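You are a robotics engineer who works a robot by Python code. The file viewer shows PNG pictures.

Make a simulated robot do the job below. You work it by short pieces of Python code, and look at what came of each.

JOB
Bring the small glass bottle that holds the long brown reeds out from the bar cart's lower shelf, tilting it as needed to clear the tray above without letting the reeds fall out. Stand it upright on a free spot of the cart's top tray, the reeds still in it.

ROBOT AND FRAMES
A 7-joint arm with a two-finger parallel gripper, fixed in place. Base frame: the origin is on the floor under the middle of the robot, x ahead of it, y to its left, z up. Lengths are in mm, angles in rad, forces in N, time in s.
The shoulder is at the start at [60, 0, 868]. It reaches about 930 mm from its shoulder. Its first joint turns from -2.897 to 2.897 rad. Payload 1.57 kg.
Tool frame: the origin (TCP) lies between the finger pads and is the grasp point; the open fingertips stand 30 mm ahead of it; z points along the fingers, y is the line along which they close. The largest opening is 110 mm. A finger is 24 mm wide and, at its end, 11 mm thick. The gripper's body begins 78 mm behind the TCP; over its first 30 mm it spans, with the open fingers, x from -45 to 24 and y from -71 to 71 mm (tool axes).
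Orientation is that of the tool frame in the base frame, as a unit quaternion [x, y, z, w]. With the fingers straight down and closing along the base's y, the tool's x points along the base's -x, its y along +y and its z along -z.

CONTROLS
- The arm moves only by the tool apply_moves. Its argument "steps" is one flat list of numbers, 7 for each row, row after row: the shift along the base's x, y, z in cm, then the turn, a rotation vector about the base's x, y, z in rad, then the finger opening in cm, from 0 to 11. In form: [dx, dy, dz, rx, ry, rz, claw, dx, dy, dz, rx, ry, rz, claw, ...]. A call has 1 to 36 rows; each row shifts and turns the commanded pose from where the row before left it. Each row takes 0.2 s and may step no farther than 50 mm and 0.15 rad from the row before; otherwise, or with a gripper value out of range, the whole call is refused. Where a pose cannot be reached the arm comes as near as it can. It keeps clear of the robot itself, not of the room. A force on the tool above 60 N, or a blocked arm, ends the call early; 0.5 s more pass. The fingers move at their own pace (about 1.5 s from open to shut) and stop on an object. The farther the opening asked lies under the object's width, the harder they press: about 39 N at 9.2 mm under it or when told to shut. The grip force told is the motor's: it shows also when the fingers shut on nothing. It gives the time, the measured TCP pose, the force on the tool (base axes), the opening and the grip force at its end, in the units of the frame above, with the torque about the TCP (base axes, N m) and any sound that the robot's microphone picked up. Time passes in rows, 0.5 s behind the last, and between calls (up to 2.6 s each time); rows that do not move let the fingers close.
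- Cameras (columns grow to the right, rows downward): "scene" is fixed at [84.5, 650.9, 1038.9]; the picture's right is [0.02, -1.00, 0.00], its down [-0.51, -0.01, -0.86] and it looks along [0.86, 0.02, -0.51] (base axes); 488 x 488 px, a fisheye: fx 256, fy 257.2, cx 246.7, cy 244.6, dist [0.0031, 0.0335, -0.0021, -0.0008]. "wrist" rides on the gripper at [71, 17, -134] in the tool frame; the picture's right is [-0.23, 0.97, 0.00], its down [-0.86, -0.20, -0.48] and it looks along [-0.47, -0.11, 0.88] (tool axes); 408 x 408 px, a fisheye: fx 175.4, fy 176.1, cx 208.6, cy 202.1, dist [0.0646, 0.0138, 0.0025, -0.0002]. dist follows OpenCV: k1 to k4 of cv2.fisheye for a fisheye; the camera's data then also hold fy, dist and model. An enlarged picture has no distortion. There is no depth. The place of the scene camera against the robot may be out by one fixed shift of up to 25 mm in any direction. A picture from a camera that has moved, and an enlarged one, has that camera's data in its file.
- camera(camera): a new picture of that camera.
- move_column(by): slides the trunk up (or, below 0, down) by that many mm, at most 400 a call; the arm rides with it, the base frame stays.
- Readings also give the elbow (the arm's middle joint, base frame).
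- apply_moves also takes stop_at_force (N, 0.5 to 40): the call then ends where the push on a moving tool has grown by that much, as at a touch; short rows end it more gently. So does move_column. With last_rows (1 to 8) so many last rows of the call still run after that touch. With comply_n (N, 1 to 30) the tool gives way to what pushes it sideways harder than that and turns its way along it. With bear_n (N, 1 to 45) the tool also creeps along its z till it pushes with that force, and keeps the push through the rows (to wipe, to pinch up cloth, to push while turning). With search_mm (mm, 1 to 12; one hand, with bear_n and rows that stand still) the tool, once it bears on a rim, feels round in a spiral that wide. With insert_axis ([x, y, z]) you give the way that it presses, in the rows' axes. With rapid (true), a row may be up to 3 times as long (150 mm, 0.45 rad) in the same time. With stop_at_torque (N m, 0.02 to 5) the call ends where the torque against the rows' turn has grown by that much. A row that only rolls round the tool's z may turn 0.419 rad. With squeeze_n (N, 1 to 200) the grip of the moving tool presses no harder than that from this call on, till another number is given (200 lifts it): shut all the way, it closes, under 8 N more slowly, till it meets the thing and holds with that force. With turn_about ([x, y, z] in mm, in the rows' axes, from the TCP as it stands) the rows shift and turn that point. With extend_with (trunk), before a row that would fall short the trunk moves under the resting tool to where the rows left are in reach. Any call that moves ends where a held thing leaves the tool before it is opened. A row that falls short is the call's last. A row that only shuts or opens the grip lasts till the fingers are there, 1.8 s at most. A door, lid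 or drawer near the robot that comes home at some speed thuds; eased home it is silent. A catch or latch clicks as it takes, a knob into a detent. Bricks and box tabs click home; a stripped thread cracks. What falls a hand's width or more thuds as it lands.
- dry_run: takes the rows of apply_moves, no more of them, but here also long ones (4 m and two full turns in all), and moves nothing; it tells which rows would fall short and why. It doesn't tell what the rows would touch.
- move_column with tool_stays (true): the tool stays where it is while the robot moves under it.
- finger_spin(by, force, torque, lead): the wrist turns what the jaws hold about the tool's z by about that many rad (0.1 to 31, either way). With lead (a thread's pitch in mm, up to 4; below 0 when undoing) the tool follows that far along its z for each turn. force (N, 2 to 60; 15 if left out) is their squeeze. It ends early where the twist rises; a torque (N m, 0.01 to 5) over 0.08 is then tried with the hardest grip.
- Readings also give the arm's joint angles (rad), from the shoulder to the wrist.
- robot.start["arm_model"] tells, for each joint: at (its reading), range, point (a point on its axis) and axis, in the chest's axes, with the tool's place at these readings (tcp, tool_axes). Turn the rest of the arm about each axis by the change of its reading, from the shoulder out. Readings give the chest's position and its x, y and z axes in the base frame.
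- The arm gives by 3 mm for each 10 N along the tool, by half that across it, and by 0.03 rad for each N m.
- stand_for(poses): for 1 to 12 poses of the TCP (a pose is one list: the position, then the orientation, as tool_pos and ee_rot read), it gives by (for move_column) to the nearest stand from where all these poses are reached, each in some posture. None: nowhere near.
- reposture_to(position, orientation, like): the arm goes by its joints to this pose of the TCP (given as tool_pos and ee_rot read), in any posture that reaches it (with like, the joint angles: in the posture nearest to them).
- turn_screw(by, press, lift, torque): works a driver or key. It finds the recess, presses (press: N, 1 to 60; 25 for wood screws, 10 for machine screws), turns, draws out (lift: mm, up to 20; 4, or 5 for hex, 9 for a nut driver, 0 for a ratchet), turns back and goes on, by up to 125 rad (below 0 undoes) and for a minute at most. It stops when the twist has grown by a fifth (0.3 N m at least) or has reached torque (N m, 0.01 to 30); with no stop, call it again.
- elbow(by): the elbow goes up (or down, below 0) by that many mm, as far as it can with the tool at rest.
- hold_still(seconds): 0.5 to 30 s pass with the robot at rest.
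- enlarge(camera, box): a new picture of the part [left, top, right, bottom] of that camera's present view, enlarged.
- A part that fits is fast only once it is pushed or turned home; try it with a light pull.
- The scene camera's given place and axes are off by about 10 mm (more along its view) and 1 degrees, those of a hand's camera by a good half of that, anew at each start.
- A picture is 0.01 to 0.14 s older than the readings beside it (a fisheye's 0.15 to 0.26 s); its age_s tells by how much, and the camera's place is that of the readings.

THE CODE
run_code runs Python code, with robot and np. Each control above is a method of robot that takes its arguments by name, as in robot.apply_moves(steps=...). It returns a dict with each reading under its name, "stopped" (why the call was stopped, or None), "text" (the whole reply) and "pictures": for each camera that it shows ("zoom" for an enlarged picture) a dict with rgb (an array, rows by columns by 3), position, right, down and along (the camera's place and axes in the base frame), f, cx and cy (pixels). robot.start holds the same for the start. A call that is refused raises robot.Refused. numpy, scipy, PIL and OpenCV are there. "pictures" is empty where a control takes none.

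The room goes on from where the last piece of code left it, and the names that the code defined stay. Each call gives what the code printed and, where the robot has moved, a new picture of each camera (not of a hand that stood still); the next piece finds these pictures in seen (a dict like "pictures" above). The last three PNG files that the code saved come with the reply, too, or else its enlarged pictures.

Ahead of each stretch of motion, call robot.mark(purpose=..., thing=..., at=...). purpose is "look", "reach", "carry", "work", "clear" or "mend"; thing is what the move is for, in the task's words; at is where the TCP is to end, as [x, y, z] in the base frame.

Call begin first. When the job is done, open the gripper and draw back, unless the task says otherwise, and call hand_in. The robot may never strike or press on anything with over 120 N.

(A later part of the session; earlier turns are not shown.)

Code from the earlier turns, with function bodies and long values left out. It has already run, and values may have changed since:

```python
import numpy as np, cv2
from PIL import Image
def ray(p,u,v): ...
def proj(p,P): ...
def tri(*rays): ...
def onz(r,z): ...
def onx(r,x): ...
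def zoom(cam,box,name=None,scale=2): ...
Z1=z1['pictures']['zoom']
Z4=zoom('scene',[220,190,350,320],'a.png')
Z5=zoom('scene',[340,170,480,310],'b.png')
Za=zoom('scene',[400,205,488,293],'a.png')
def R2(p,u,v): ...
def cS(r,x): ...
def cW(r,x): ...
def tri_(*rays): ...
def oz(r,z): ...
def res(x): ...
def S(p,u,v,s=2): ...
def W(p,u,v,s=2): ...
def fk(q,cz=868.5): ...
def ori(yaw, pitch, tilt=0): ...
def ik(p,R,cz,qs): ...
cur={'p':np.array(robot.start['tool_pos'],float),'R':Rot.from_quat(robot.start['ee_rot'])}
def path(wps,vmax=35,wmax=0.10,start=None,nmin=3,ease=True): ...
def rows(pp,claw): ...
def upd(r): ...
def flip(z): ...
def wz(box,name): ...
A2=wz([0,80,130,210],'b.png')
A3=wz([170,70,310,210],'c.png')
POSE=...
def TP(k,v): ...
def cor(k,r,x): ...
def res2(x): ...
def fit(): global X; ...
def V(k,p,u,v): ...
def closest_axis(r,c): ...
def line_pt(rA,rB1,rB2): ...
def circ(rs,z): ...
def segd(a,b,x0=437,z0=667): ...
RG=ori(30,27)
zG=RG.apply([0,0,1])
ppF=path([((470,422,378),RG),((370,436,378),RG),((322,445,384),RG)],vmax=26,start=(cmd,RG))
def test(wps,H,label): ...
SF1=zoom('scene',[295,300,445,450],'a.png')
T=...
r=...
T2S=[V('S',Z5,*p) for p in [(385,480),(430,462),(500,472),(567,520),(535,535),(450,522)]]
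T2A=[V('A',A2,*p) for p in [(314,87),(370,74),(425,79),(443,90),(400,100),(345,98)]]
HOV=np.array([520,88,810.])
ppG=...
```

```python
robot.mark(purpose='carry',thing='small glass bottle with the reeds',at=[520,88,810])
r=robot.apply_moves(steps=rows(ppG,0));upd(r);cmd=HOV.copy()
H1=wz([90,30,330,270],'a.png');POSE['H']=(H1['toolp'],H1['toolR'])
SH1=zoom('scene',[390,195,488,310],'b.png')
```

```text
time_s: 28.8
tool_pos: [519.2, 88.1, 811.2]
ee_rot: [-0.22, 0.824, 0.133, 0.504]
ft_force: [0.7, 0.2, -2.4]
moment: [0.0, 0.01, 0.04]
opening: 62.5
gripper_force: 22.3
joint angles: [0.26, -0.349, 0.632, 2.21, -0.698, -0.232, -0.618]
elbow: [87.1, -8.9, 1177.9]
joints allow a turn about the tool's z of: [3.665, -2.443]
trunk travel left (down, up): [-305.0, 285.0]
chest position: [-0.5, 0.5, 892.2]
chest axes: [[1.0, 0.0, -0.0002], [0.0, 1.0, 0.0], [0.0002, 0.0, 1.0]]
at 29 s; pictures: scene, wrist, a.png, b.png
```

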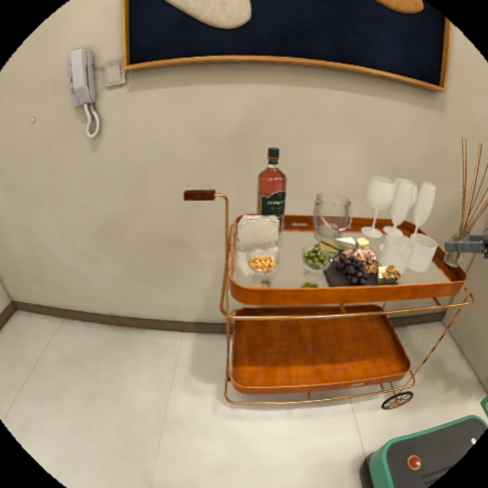

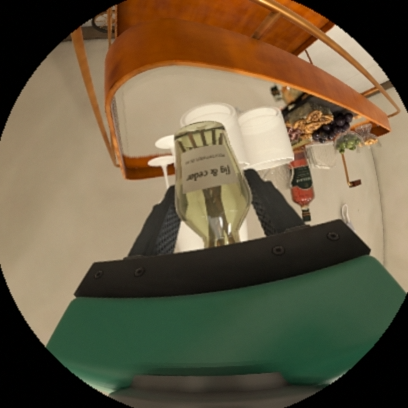

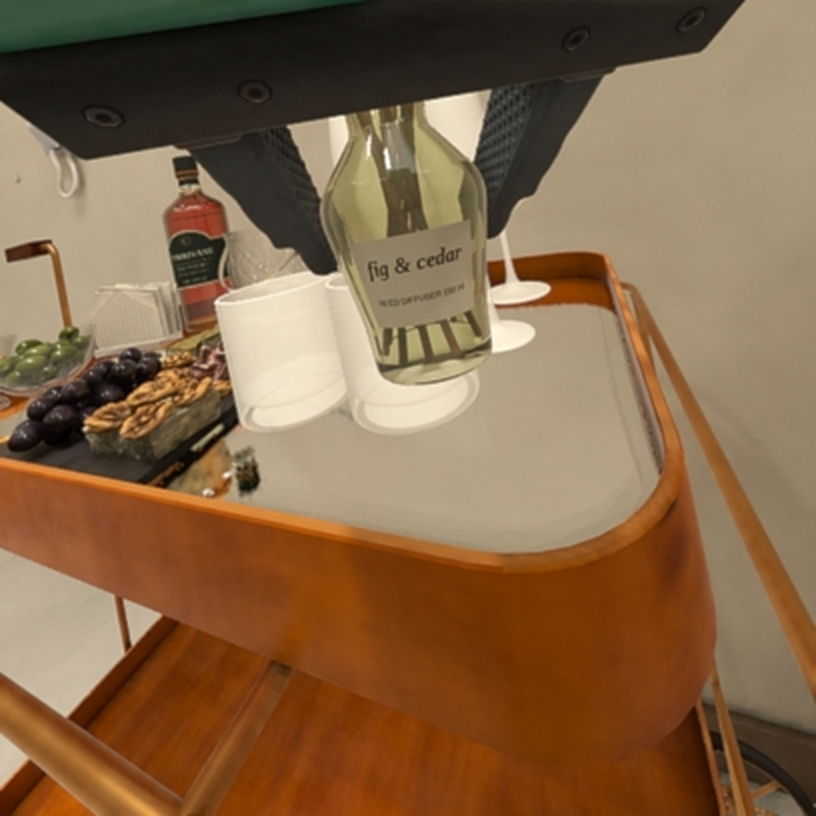

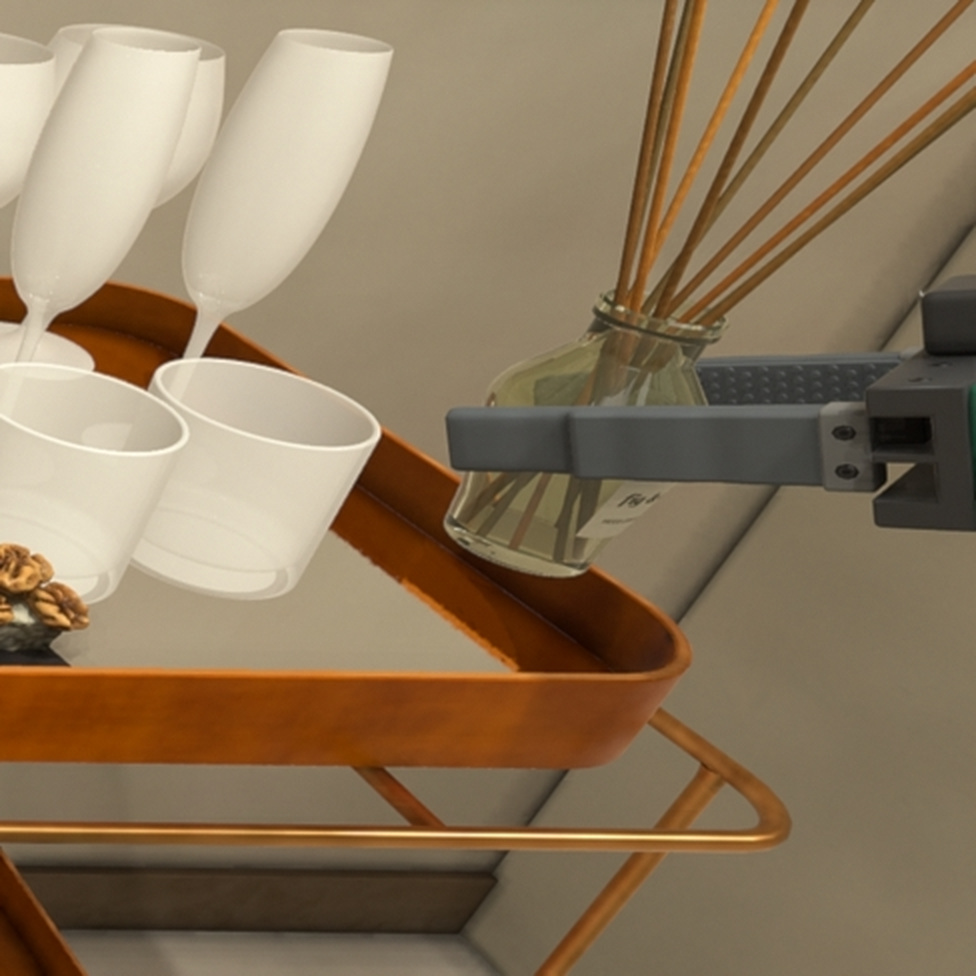

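```python
for z in (718,722,726):
    print(z,'inner rim',[oz(V('H',H1,*p),z)[:2].round() for p in [(100,477),(300,517),(500,553),(570,546),(630,518),(661,478),(660,420),(630,330)]])
for z in (686,690,694):
    print(z,'T2',circ([V('H',H1,*p) for p in [(352,412),(365,428),(395,434),(440,424),(470,403),(479,385)]],z),'T1',circ([V('H',H1,*p) for p in [(239,420),(255,432),(290,428),(330,413),(346,398)]],z))
print('front rim',line_pt(V('H',H1,300,527),V('A',A2,100,230),V('A',A2,650,235)),line_pt(V('H',H1,300,527),V('S',Za,100,726),V('S',Za,600,729)))
print('crossR',tri(V('H',H1,185,815),V('S',Za,422,908)))
print('cam housing low pt at set-down',np.array([524,84,750])+RG.apply([108,17,-150]),'body low edge',np.array([524,84,750])+RG.apply([24,-71,-78]),np.array([524,84,750])+RG.apply([24,71,-78]))
for sy in (1,-1): print('tip',np.array([524,84,750])+RG.apply([12,sy*52,30]))
```

```text
718 inner rim [array([479., 242.]), array([478., 127.]), array([479.,  62.]), array([484.,  45.]), array([494.,  31.]), array([510.,  21.]), array([537.,  16.]), array([616.,  16.])]
722 inner rim [array([475., 233.]), array([474., 122.]), array([475.,  60.]), array([480.,  45.]), array([490.,  31.]), array([504.,  21.]), array([530.,  17.]), array([606.,  16.])]
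726 inner rim [array([471., 223.]), array([470., 118.]), array([471.,  59.]), array([476.,  44.]), array([485.,  31.]), array([499.,  22.]), array([524.,  17.]), array([597.,  17.])]
686 T2 (array([608.4, 148.7]), np.float64(42.2), np.float64(0.3)) T1 (array([600.5, 239.3]), np.float64(41.7), np.float64(1.1))
690 T2 (array([601.3, 144.7]), np.float64(40.8), np.float64(0.3)) T1 (array([593.7, 232.4]), np.float64(40.4), np.float64(1.1))
694 T2 (array([594.2, 140.8]), np.float64(39.4), np.float64(0.2)) T1 (array([586.8, 225.5]), np.float64(39.0), np.float64(1.0))
front rim [478.6 128.  714.1] [484.3 134.5 708. ]
crossR (array([437.9, 142.2, 670.8]), [3.8, 3.8])
cam housing low pt at set-down [357.29278824   7.38145556 721.86987035] body low edge [489.87651044 -17.68494411 764.0271024 ] [418.87651044 105.29066323 764.0271024 ]
tip [516.43102088 139.67447586 725.68820672]
tip [568.43102088  49.60783387 725.68820672]
at 29 s; pictures: none, as the robot has not moved
```

```python
st=[]
dz=[-3,-5,-5,-5,-5,-5,-5,-5,-4,-3,-3,-2]+[-1.3]*16
dxy=np.array([528,77.])-cmd[:2]
wt=np.array([1,2,2,2,2,2,1]+[0]*(len(dz)-7),float);wt/=wt.sum()
for a,w in zip(dz,wt): st+=[dxy[0]*w/10,dxy[1]*w/10,a/10,0,0,0,0]
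print(810+sum(dz))
robot.mark(purpose='carry',thing='small glass bottle with the reeds',at=[528,77,751])
r=robot.apply_moves(steps=[float(x) for x in st],stop_at_force=2.0);upd(r);print(r['stopped'])
I1=wz([145,110,285,250],'a.png')
SI1=zoom('scene',[390,195,488,310],'b.png')
```

```text
739.2
time_s: 33.8
tool_pos: [526.7, 76.8, 752.0]
ee_rot: [-0.22, 0.824, 0.134, 0.505]
ft_force: [-0.5, 0.2, 0.7]
moment: [0.04, -0.01, 0.01]
opening: 62.5
gripper_force: 22.7
joint angles: [0.304, -0.182, 0.757, 2.103, -0.768, -0.346, -0.775]
elbow: [144.8, -27.2, 1158.0]
joints allow a turn about the tool's z of: [3.84, -2.269]
trunk travel left (down, up): [-300.0, 290.0]
chest position: [-0.6, 0.5, 892.2]
chest axes: [[1.0, 0.0, 0.0], [0.0, 1.0, 0.0], [0.0, 0.0, 1.0]]
stopped in row 22: the force on the tool changed by as much as was asked; the commanded pose now lies on the row's line, as far along as the tool got
stopped in row 22: the force on the tool changed by as much as was asked; the commanded pose now lies on the row's line, as far along as the tool got
at 34 s; pictures: scene, wrist, a.png, b.png
```

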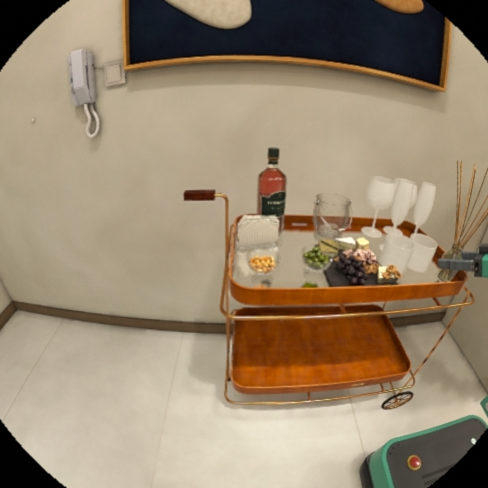

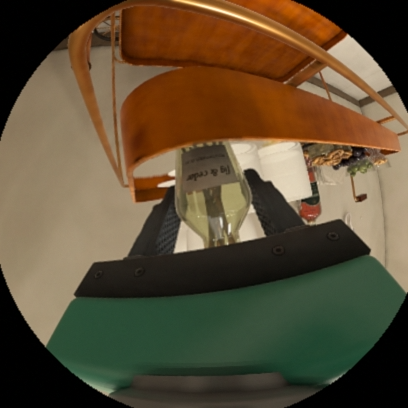

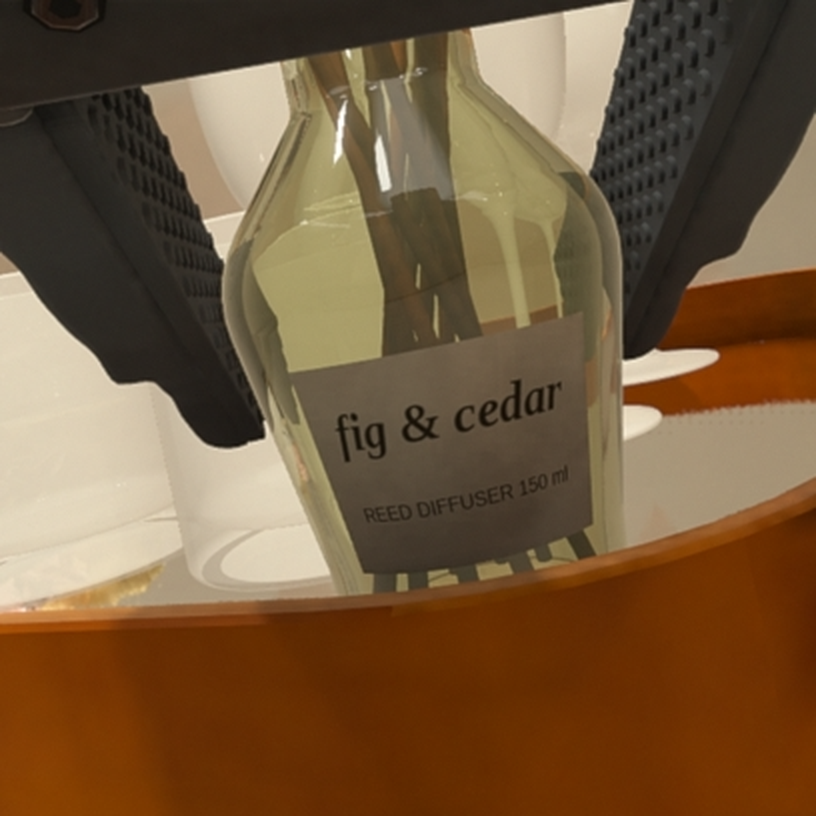

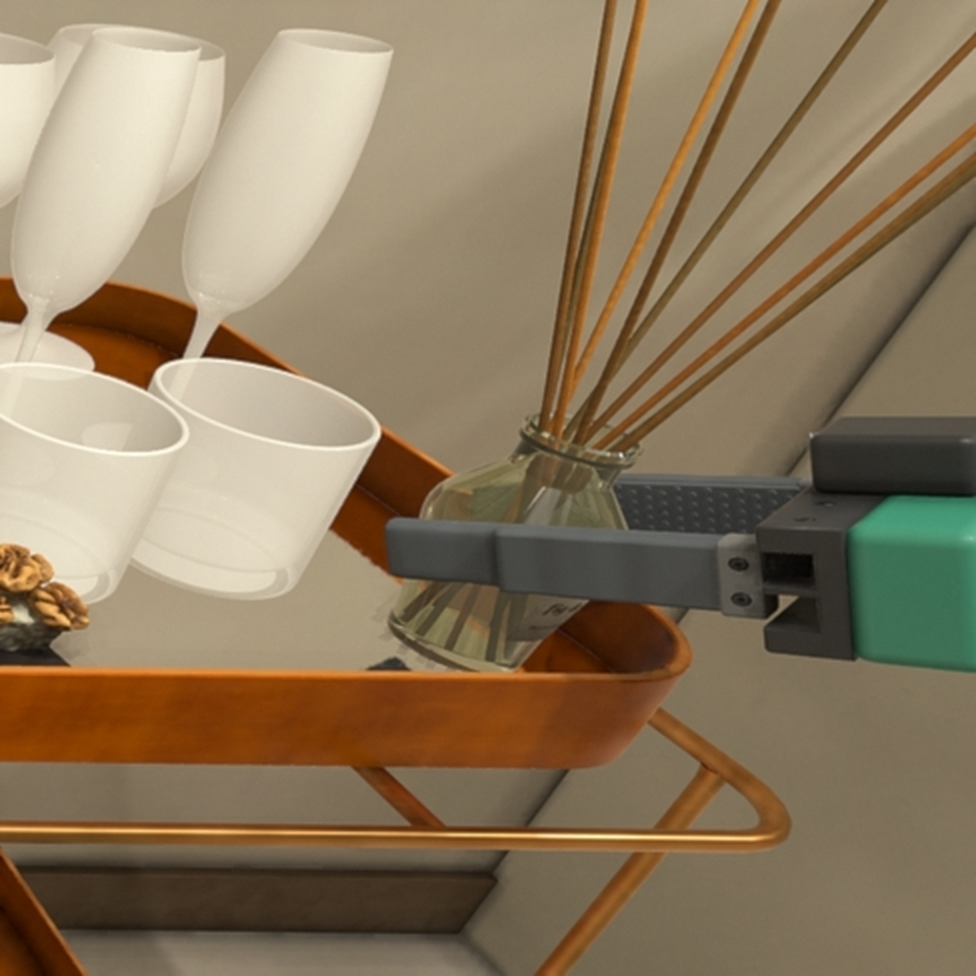

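```python
END=cur['p']-120*zG+np.array([0,6,4.])
ppK=path([(cur['p']-55*zG,RG),(END,RG)],vmax=24,start=(cur['p'],RG))
st=[0,0,0,0,0,0,8.8]+[0,0,0,0,0,0,8.8]+rows(ppK,8.8)
dr=robot.dry_run(steps=st)['text'];print(END,dr)
if 'every row' in dr:
    robot.mark(purpose='clear',thing='small glass bottle with the reeds',at=[float(x) for x in END.round()])
    r=robot.apply_moves(steps=st);upd(r)
    K1=wz([100,60,320,280],'a.png');POSE['K']=(K1['toolp'],K1['toolR'])
    SK1=zoom('scene',[350,150,488,310],'b.png')
    SK2=zoom('scene',[210,140,480,410],'c.png')
```

```text
[434.10388581  29.33960855 810.47885997] every row is in reach
time_s: 36.9
tool_pos: [435.8, 29.6, 811.4]
ee_rot: [-0.221, 0.824, 0.133, 0.504]
ft_force: [-0.5, -0.1, -0.2]
moment: [0.01, -0.01, 0.02]
opening: 88.4
gripper_force: 0.1
joint angles: [0.721, -0.536, 0.639, 2.436, -1.002, 0.019, -0.897]
elbow: [39.7, 19.5, 1174.5]
joints allow a turn about the tool's z of: [3.84, -1.396]
trunk travel left (down, up): [-300.0, 290.0]
chest position: [0.8, -0.3, 889.7]
chest axes: [[1.0, 0.0, 0.0], [0.0, 1.0, 0.0], [0.0, 0.0, 1.0]]
at 37 s; pictures: scene, wrist, a.png, b.png, c.png
```

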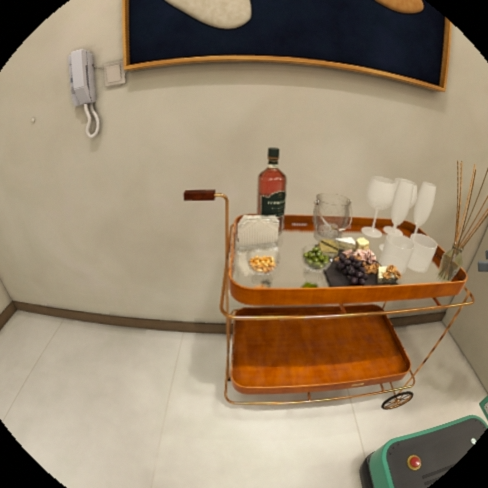

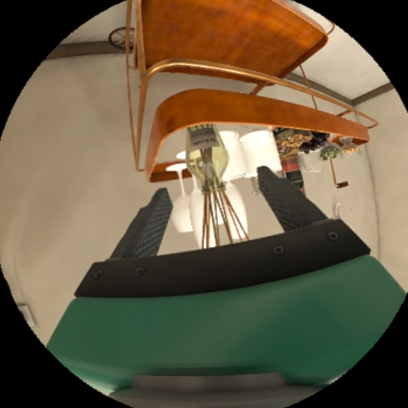

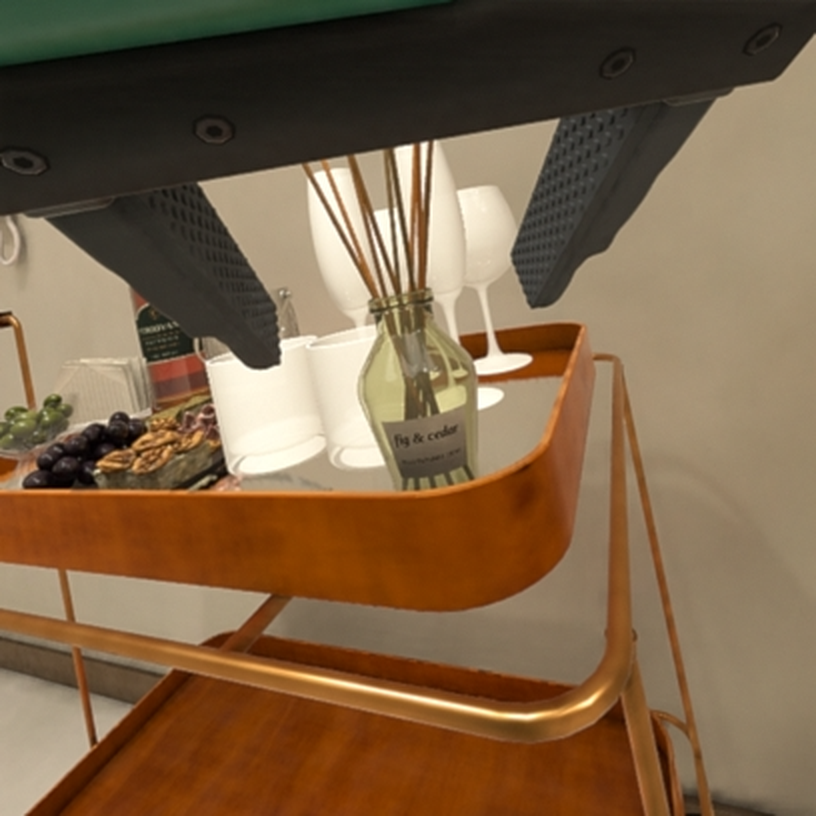

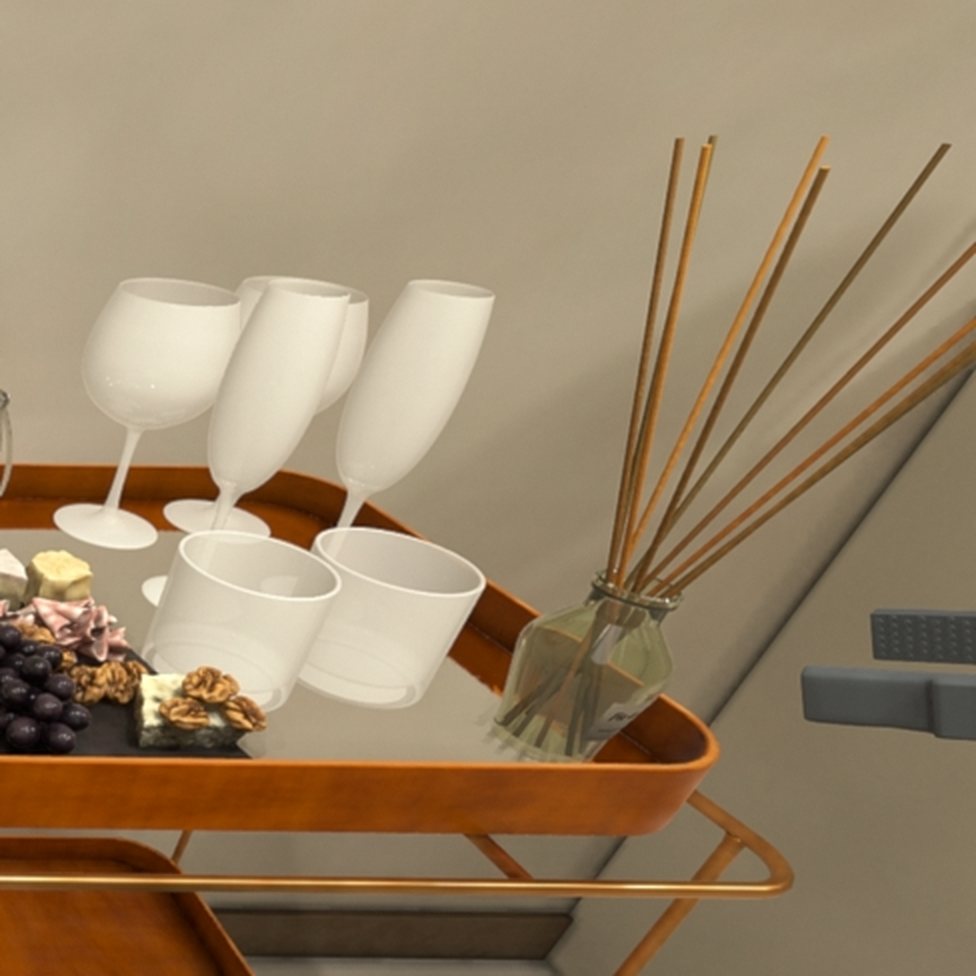

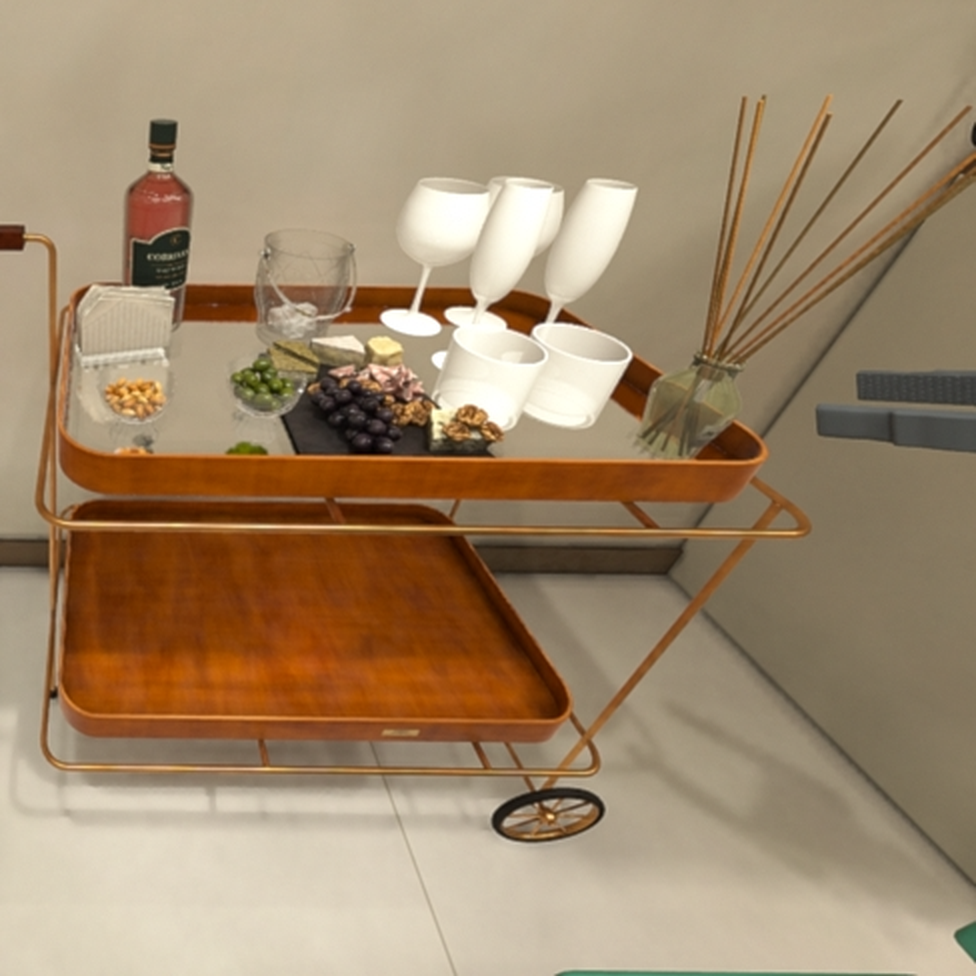

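```python
print('neck',tri(V('K',K1,400,297),V('S',SK1,640,587)),'label',tri(V('K',K1,419,437),V('S',SK1,634,716)))
cK=np.array([527,77.])
for n,uv in {'lipL':(368,304),'lipR':(432,292),'shL':(358,385),'shR':(477,375),'lowL':(393,485),'lowR':(478,470)}.items(): print(n,closest_axis(V('K',K1,*uv),cK))
a=cv2.GaussianBlur(Z1['rgb'].astype(np.float32),(0,0),1.2);b=cv2.GaussianBlur(SK2['rgb'].astype(np.float32),(0,0),1.2)
b*=a.mean((0,1))/b.mean((0,1))
Image.fromarray(np.clip(np.abs(a-b)*4,0,255).astype(np.uint8)).resize((976,976)).save('a.png')
```

```text
neck (array([526.2,  76.1, 796.9]), [1.0, 1.0]) label (array([499.6,  68.6, 732.7]), [1.6, 1.6])
lipL (16.2, 797.7)
lipR (-17.6, 797.0)
shL (29.6, 758.4)
shR (-31.7, 750.5)
lowL (22.5, 704.1)
lowR (-22.2, 701.9)
at 37 s; pictures: a.png
```

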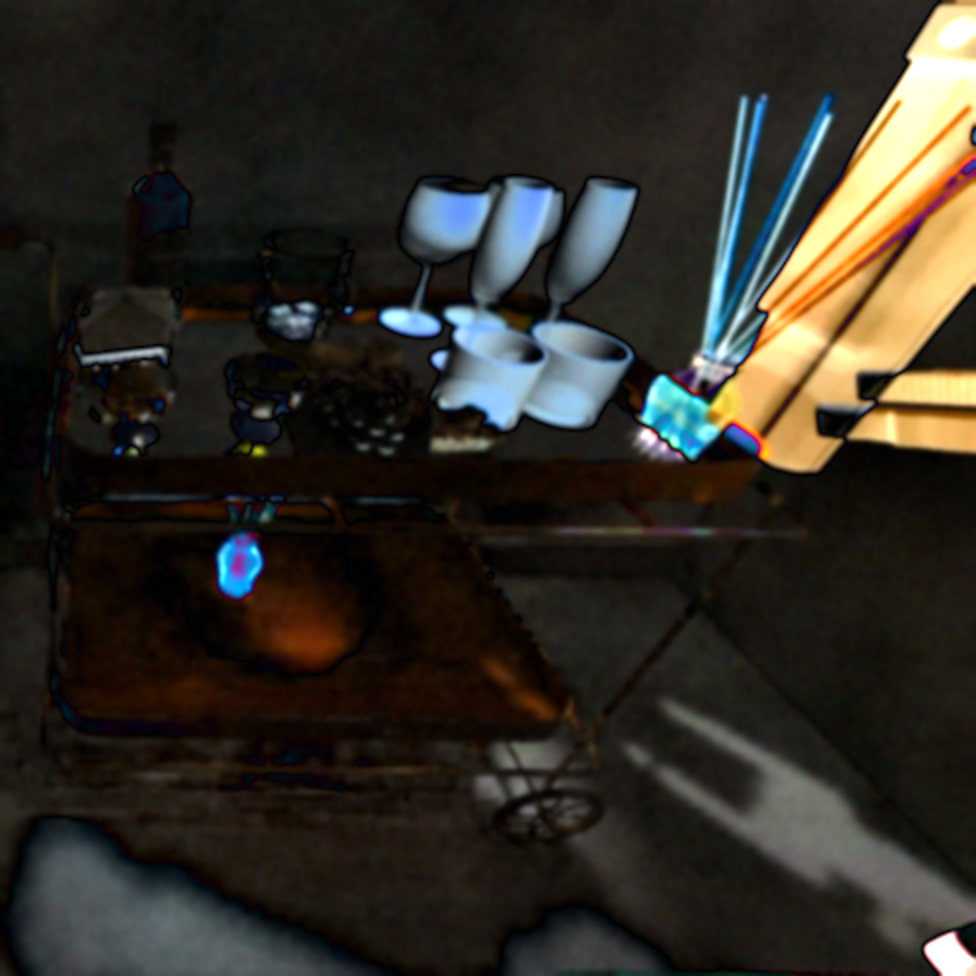

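Request:
hand_in()

```text
Handed in.
```

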